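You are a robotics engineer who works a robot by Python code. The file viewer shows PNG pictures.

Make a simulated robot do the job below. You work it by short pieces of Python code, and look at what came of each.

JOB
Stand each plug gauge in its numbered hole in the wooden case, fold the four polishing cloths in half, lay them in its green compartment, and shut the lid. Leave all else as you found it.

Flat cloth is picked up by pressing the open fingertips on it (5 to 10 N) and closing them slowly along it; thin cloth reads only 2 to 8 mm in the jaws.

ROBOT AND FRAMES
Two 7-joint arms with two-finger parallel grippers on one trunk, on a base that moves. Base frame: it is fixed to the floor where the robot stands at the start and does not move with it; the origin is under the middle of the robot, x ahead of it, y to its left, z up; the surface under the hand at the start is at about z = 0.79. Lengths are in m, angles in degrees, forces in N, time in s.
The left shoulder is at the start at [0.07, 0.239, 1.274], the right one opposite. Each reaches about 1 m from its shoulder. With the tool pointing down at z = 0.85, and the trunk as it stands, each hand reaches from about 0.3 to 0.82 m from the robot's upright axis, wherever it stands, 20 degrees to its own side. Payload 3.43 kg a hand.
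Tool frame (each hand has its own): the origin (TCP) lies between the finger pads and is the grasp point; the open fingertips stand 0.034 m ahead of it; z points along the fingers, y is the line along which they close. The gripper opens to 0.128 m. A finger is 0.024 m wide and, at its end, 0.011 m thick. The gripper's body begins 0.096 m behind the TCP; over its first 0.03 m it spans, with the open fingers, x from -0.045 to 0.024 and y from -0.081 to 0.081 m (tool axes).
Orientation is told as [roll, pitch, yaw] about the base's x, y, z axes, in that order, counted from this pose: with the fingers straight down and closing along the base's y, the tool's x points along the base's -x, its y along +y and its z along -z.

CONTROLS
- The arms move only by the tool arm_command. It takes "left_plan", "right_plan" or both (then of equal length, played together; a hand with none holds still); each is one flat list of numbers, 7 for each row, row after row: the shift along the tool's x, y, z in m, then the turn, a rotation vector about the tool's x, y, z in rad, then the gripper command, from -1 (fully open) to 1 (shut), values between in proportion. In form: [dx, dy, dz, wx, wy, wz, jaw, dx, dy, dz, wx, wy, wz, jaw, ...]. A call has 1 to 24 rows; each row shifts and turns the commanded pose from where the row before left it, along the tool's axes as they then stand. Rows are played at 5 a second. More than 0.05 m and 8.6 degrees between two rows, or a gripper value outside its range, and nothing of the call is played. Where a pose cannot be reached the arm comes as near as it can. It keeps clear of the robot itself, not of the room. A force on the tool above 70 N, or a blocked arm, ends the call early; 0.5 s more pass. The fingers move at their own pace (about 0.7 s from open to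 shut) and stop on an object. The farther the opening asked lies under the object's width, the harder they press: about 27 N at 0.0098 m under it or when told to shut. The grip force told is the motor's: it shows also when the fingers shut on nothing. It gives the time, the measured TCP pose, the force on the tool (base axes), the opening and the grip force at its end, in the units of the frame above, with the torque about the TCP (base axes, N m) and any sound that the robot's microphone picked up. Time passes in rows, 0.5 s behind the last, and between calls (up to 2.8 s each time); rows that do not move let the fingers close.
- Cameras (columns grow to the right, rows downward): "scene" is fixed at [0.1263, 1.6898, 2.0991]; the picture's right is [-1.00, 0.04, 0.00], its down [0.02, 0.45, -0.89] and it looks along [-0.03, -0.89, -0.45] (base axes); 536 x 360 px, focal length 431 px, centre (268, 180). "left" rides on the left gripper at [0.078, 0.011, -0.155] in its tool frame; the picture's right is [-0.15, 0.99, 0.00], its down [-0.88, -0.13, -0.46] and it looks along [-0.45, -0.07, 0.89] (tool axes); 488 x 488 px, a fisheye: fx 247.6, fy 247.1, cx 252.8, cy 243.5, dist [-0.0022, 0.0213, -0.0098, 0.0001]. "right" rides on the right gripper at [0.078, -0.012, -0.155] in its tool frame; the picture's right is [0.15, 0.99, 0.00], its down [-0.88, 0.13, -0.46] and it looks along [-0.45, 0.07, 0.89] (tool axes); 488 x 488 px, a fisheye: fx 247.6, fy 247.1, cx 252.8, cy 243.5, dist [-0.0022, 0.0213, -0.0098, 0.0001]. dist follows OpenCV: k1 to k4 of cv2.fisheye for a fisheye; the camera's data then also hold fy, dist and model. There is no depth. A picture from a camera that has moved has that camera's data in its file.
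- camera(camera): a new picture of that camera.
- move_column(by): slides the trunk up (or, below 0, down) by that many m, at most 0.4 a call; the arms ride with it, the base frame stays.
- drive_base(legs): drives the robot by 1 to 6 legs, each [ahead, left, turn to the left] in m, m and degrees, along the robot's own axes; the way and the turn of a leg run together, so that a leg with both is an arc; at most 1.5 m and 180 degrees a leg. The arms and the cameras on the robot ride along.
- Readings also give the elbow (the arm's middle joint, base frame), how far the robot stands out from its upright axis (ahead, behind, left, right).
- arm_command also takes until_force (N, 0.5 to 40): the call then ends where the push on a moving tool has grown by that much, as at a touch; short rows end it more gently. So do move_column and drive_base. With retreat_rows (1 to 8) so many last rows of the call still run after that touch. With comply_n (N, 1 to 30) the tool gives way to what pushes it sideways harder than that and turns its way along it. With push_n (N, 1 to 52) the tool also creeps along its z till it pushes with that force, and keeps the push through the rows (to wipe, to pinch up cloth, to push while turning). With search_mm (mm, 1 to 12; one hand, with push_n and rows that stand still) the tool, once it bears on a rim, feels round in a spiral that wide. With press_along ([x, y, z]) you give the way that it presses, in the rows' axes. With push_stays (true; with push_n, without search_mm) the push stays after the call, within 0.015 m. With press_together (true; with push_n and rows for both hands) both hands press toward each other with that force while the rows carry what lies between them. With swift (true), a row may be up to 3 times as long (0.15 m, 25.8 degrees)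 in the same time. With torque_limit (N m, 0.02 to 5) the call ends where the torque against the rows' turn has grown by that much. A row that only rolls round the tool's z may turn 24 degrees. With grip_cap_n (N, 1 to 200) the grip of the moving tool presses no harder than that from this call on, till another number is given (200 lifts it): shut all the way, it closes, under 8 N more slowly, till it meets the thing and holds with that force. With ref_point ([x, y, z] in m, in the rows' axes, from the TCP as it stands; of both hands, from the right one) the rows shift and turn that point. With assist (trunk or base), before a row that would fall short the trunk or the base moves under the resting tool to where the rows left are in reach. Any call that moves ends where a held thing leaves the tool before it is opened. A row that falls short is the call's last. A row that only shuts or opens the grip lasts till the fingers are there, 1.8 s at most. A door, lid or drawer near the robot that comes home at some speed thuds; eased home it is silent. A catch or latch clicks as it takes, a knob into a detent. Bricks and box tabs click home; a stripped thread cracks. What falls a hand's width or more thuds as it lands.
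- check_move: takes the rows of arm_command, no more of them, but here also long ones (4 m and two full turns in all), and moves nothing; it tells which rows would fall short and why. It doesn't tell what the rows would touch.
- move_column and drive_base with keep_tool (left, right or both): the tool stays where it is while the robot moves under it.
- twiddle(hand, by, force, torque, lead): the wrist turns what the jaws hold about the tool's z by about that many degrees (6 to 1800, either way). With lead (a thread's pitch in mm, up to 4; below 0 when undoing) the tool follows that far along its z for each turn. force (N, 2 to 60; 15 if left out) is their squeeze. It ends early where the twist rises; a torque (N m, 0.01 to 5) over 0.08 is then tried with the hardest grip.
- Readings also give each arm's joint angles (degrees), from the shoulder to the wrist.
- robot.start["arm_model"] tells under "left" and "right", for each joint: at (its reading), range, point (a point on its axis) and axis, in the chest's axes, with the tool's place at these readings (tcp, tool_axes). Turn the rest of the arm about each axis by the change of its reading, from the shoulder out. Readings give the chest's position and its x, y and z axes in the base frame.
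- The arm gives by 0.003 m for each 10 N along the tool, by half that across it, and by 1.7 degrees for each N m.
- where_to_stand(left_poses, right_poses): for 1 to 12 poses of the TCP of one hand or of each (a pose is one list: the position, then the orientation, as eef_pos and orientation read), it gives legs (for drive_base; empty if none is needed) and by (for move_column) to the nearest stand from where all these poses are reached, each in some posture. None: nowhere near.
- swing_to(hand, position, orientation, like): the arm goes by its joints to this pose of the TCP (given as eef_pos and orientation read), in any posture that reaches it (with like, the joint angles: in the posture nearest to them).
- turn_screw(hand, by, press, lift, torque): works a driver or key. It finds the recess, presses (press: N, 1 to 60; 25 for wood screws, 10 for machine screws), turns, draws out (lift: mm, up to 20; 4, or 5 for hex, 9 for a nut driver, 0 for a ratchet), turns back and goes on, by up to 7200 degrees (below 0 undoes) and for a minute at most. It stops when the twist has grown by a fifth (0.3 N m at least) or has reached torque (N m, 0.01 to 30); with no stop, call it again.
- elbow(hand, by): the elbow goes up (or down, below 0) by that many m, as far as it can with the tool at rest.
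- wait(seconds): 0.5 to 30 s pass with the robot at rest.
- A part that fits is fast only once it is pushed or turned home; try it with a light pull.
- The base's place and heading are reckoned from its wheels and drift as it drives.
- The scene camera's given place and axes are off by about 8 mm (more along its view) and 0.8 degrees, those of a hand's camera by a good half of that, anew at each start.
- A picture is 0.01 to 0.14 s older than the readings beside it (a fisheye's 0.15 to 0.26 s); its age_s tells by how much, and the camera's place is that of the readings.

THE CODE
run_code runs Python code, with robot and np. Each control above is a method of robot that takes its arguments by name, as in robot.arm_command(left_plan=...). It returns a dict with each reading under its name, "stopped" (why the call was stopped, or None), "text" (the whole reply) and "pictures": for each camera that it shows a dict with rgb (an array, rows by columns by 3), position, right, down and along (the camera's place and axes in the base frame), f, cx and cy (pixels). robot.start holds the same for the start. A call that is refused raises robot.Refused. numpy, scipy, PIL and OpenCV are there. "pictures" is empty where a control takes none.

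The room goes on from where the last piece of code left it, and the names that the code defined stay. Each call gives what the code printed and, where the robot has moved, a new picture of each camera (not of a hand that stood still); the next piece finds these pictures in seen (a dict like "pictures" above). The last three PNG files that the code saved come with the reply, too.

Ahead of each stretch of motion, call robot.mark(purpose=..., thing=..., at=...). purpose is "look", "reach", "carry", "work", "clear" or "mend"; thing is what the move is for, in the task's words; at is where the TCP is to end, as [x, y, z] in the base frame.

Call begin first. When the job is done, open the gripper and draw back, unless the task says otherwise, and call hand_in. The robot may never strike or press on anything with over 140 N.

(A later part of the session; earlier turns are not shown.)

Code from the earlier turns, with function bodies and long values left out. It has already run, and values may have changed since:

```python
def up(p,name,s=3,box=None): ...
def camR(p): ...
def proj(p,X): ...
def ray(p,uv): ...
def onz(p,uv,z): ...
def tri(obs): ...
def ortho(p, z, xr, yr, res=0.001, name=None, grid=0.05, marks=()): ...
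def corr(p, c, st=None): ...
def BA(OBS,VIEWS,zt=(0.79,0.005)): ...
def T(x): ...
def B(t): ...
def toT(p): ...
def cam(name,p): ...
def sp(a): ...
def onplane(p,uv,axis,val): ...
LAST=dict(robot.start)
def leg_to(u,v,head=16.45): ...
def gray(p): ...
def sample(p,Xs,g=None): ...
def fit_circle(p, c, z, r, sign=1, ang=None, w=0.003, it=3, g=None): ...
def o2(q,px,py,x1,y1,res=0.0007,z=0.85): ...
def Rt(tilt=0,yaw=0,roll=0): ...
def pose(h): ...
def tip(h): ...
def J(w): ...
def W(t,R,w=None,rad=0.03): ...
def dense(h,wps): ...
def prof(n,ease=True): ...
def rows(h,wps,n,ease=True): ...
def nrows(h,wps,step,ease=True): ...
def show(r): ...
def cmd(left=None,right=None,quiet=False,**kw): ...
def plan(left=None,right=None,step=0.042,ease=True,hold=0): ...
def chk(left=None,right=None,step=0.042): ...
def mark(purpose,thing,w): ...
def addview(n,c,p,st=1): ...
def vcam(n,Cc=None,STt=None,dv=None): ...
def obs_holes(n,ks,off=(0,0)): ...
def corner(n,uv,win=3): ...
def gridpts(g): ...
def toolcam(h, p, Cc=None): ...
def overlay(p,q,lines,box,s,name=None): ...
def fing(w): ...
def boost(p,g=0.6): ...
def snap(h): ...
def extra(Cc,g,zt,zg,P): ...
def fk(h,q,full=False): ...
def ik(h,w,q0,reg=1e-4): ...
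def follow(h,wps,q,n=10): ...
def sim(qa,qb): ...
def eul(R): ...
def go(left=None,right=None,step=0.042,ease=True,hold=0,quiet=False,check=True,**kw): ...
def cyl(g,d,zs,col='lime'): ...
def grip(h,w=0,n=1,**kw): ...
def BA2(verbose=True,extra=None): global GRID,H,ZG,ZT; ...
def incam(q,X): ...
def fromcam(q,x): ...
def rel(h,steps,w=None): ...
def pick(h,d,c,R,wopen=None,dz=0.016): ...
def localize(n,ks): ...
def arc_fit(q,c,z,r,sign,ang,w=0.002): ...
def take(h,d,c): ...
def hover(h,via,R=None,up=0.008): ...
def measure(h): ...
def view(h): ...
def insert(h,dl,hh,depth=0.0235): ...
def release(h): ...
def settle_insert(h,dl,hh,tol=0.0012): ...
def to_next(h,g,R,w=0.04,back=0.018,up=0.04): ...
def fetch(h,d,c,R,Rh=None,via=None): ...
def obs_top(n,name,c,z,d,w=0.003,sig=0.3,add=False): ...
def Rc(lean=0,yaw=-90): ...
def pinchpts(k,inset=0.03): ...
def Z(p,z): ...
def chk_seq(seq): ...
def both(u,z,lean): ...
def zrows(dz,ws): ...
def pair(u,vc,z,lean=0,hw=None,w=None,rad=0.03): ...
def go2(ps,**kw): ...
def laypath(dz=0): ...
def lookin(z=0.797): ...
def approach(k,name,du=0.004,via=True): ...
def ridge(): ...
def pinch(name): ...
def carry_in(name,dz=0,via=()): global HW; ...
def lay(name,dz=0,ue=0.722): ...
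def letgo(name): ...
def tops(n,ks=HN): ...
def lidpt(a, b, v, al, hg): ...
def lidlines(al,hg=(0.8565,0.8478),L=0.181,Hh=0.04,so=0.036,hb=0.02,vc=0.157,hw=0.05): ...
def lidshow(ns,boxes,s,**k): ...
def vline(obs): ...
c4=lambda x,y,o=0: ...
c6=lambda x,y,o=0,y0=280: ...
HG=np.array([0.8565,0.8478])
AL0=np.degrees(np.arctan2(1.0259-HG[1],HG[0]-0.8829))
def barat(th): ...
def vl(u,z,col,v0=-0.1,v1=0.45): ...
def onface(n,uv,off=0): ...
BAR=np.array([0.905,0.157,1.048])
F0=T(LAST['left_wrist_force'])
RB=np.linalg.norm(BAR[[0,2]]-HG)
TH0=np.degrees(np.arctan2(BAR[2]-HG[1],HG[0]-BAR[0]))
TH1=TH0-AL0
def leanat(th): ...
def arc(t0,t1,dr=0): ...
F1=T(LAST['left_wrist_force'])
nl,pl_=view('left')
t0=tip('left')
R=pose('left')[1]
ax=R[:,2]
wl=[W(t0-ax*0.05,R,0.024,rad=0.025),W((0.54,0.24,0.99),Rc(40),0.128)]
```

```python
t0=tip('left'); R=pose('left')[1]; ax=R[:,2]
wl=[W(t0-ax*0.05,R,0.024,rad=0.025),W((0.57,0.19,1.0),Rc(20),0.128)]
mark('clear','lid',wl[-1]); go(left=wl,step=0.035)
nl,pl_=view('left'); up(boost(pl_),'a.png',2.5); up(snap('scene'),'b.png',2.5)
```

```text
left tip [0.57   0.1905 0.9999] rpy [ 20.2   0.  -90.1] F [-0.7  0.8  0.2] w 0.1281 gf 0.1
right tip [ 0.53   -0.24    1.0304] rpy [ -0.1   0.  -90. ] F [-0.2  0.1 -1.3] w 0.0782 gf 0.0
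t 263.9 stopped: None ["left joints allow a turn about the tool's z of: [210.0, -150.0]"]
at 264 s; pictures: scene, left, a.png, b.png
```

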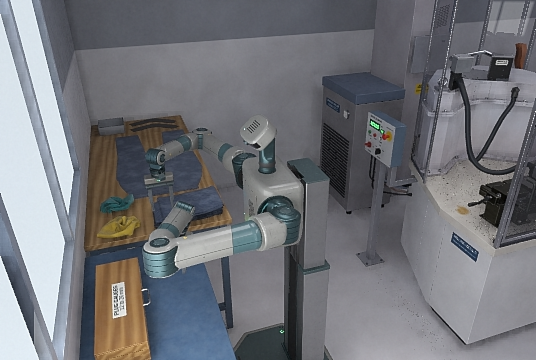

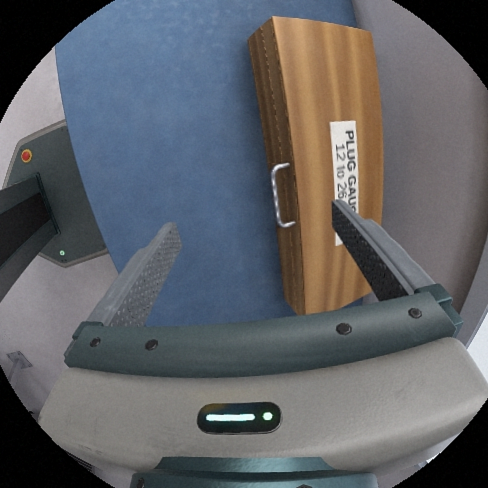

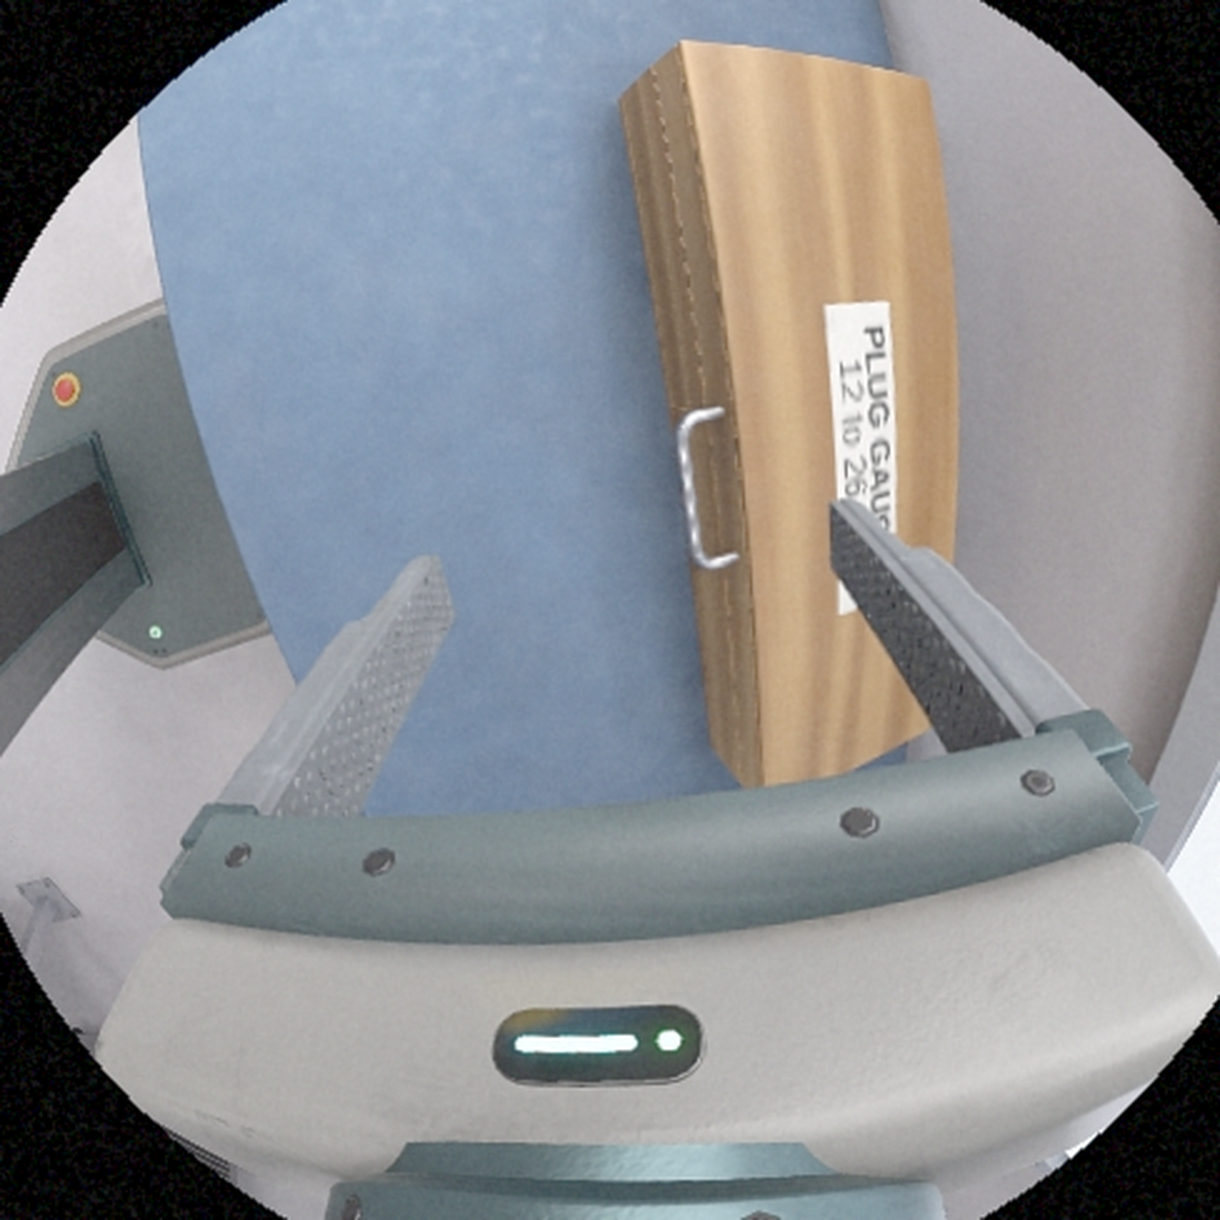

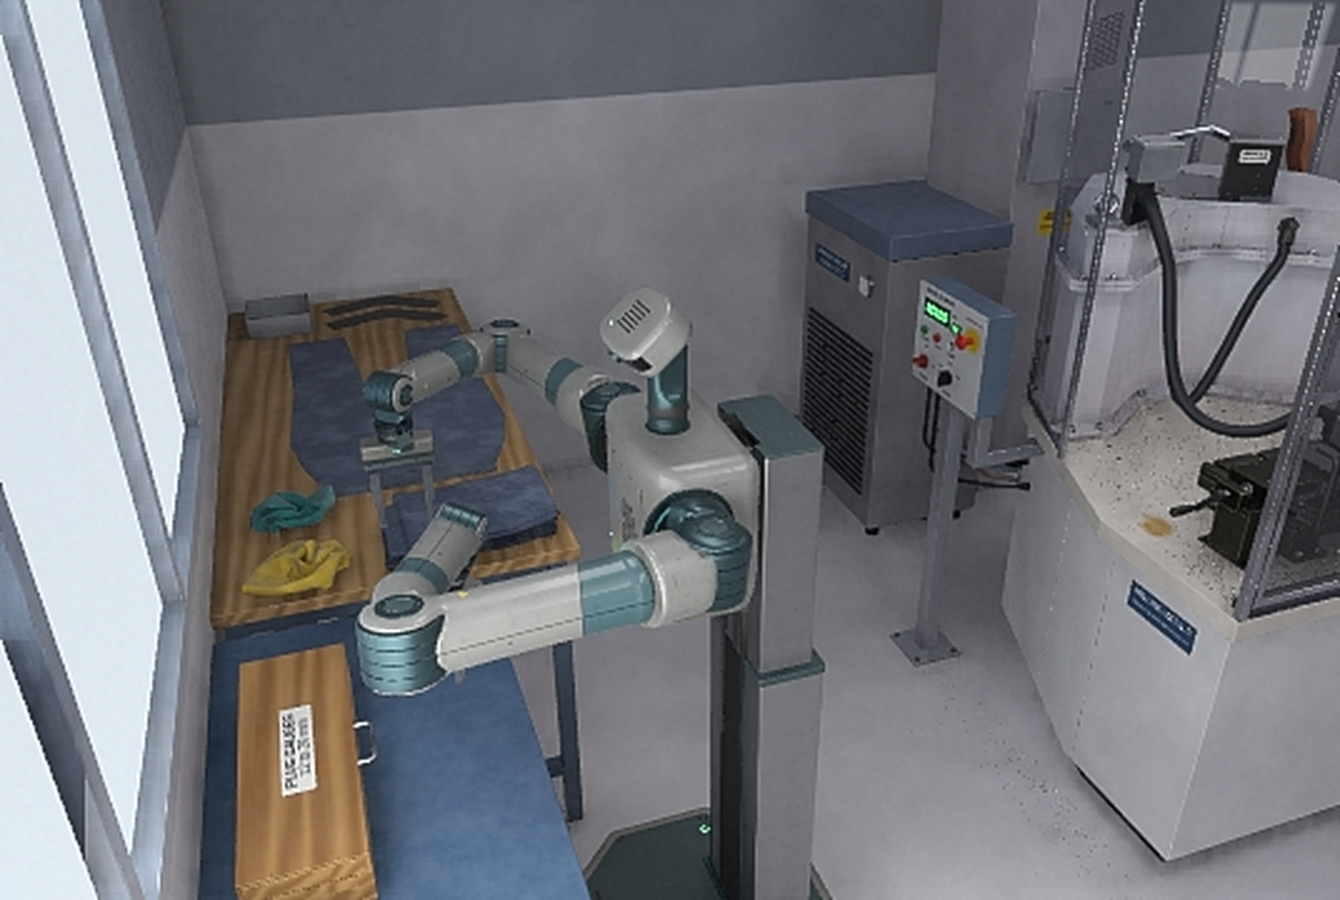

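Request:
hand_in()

```text
Handed in.
```

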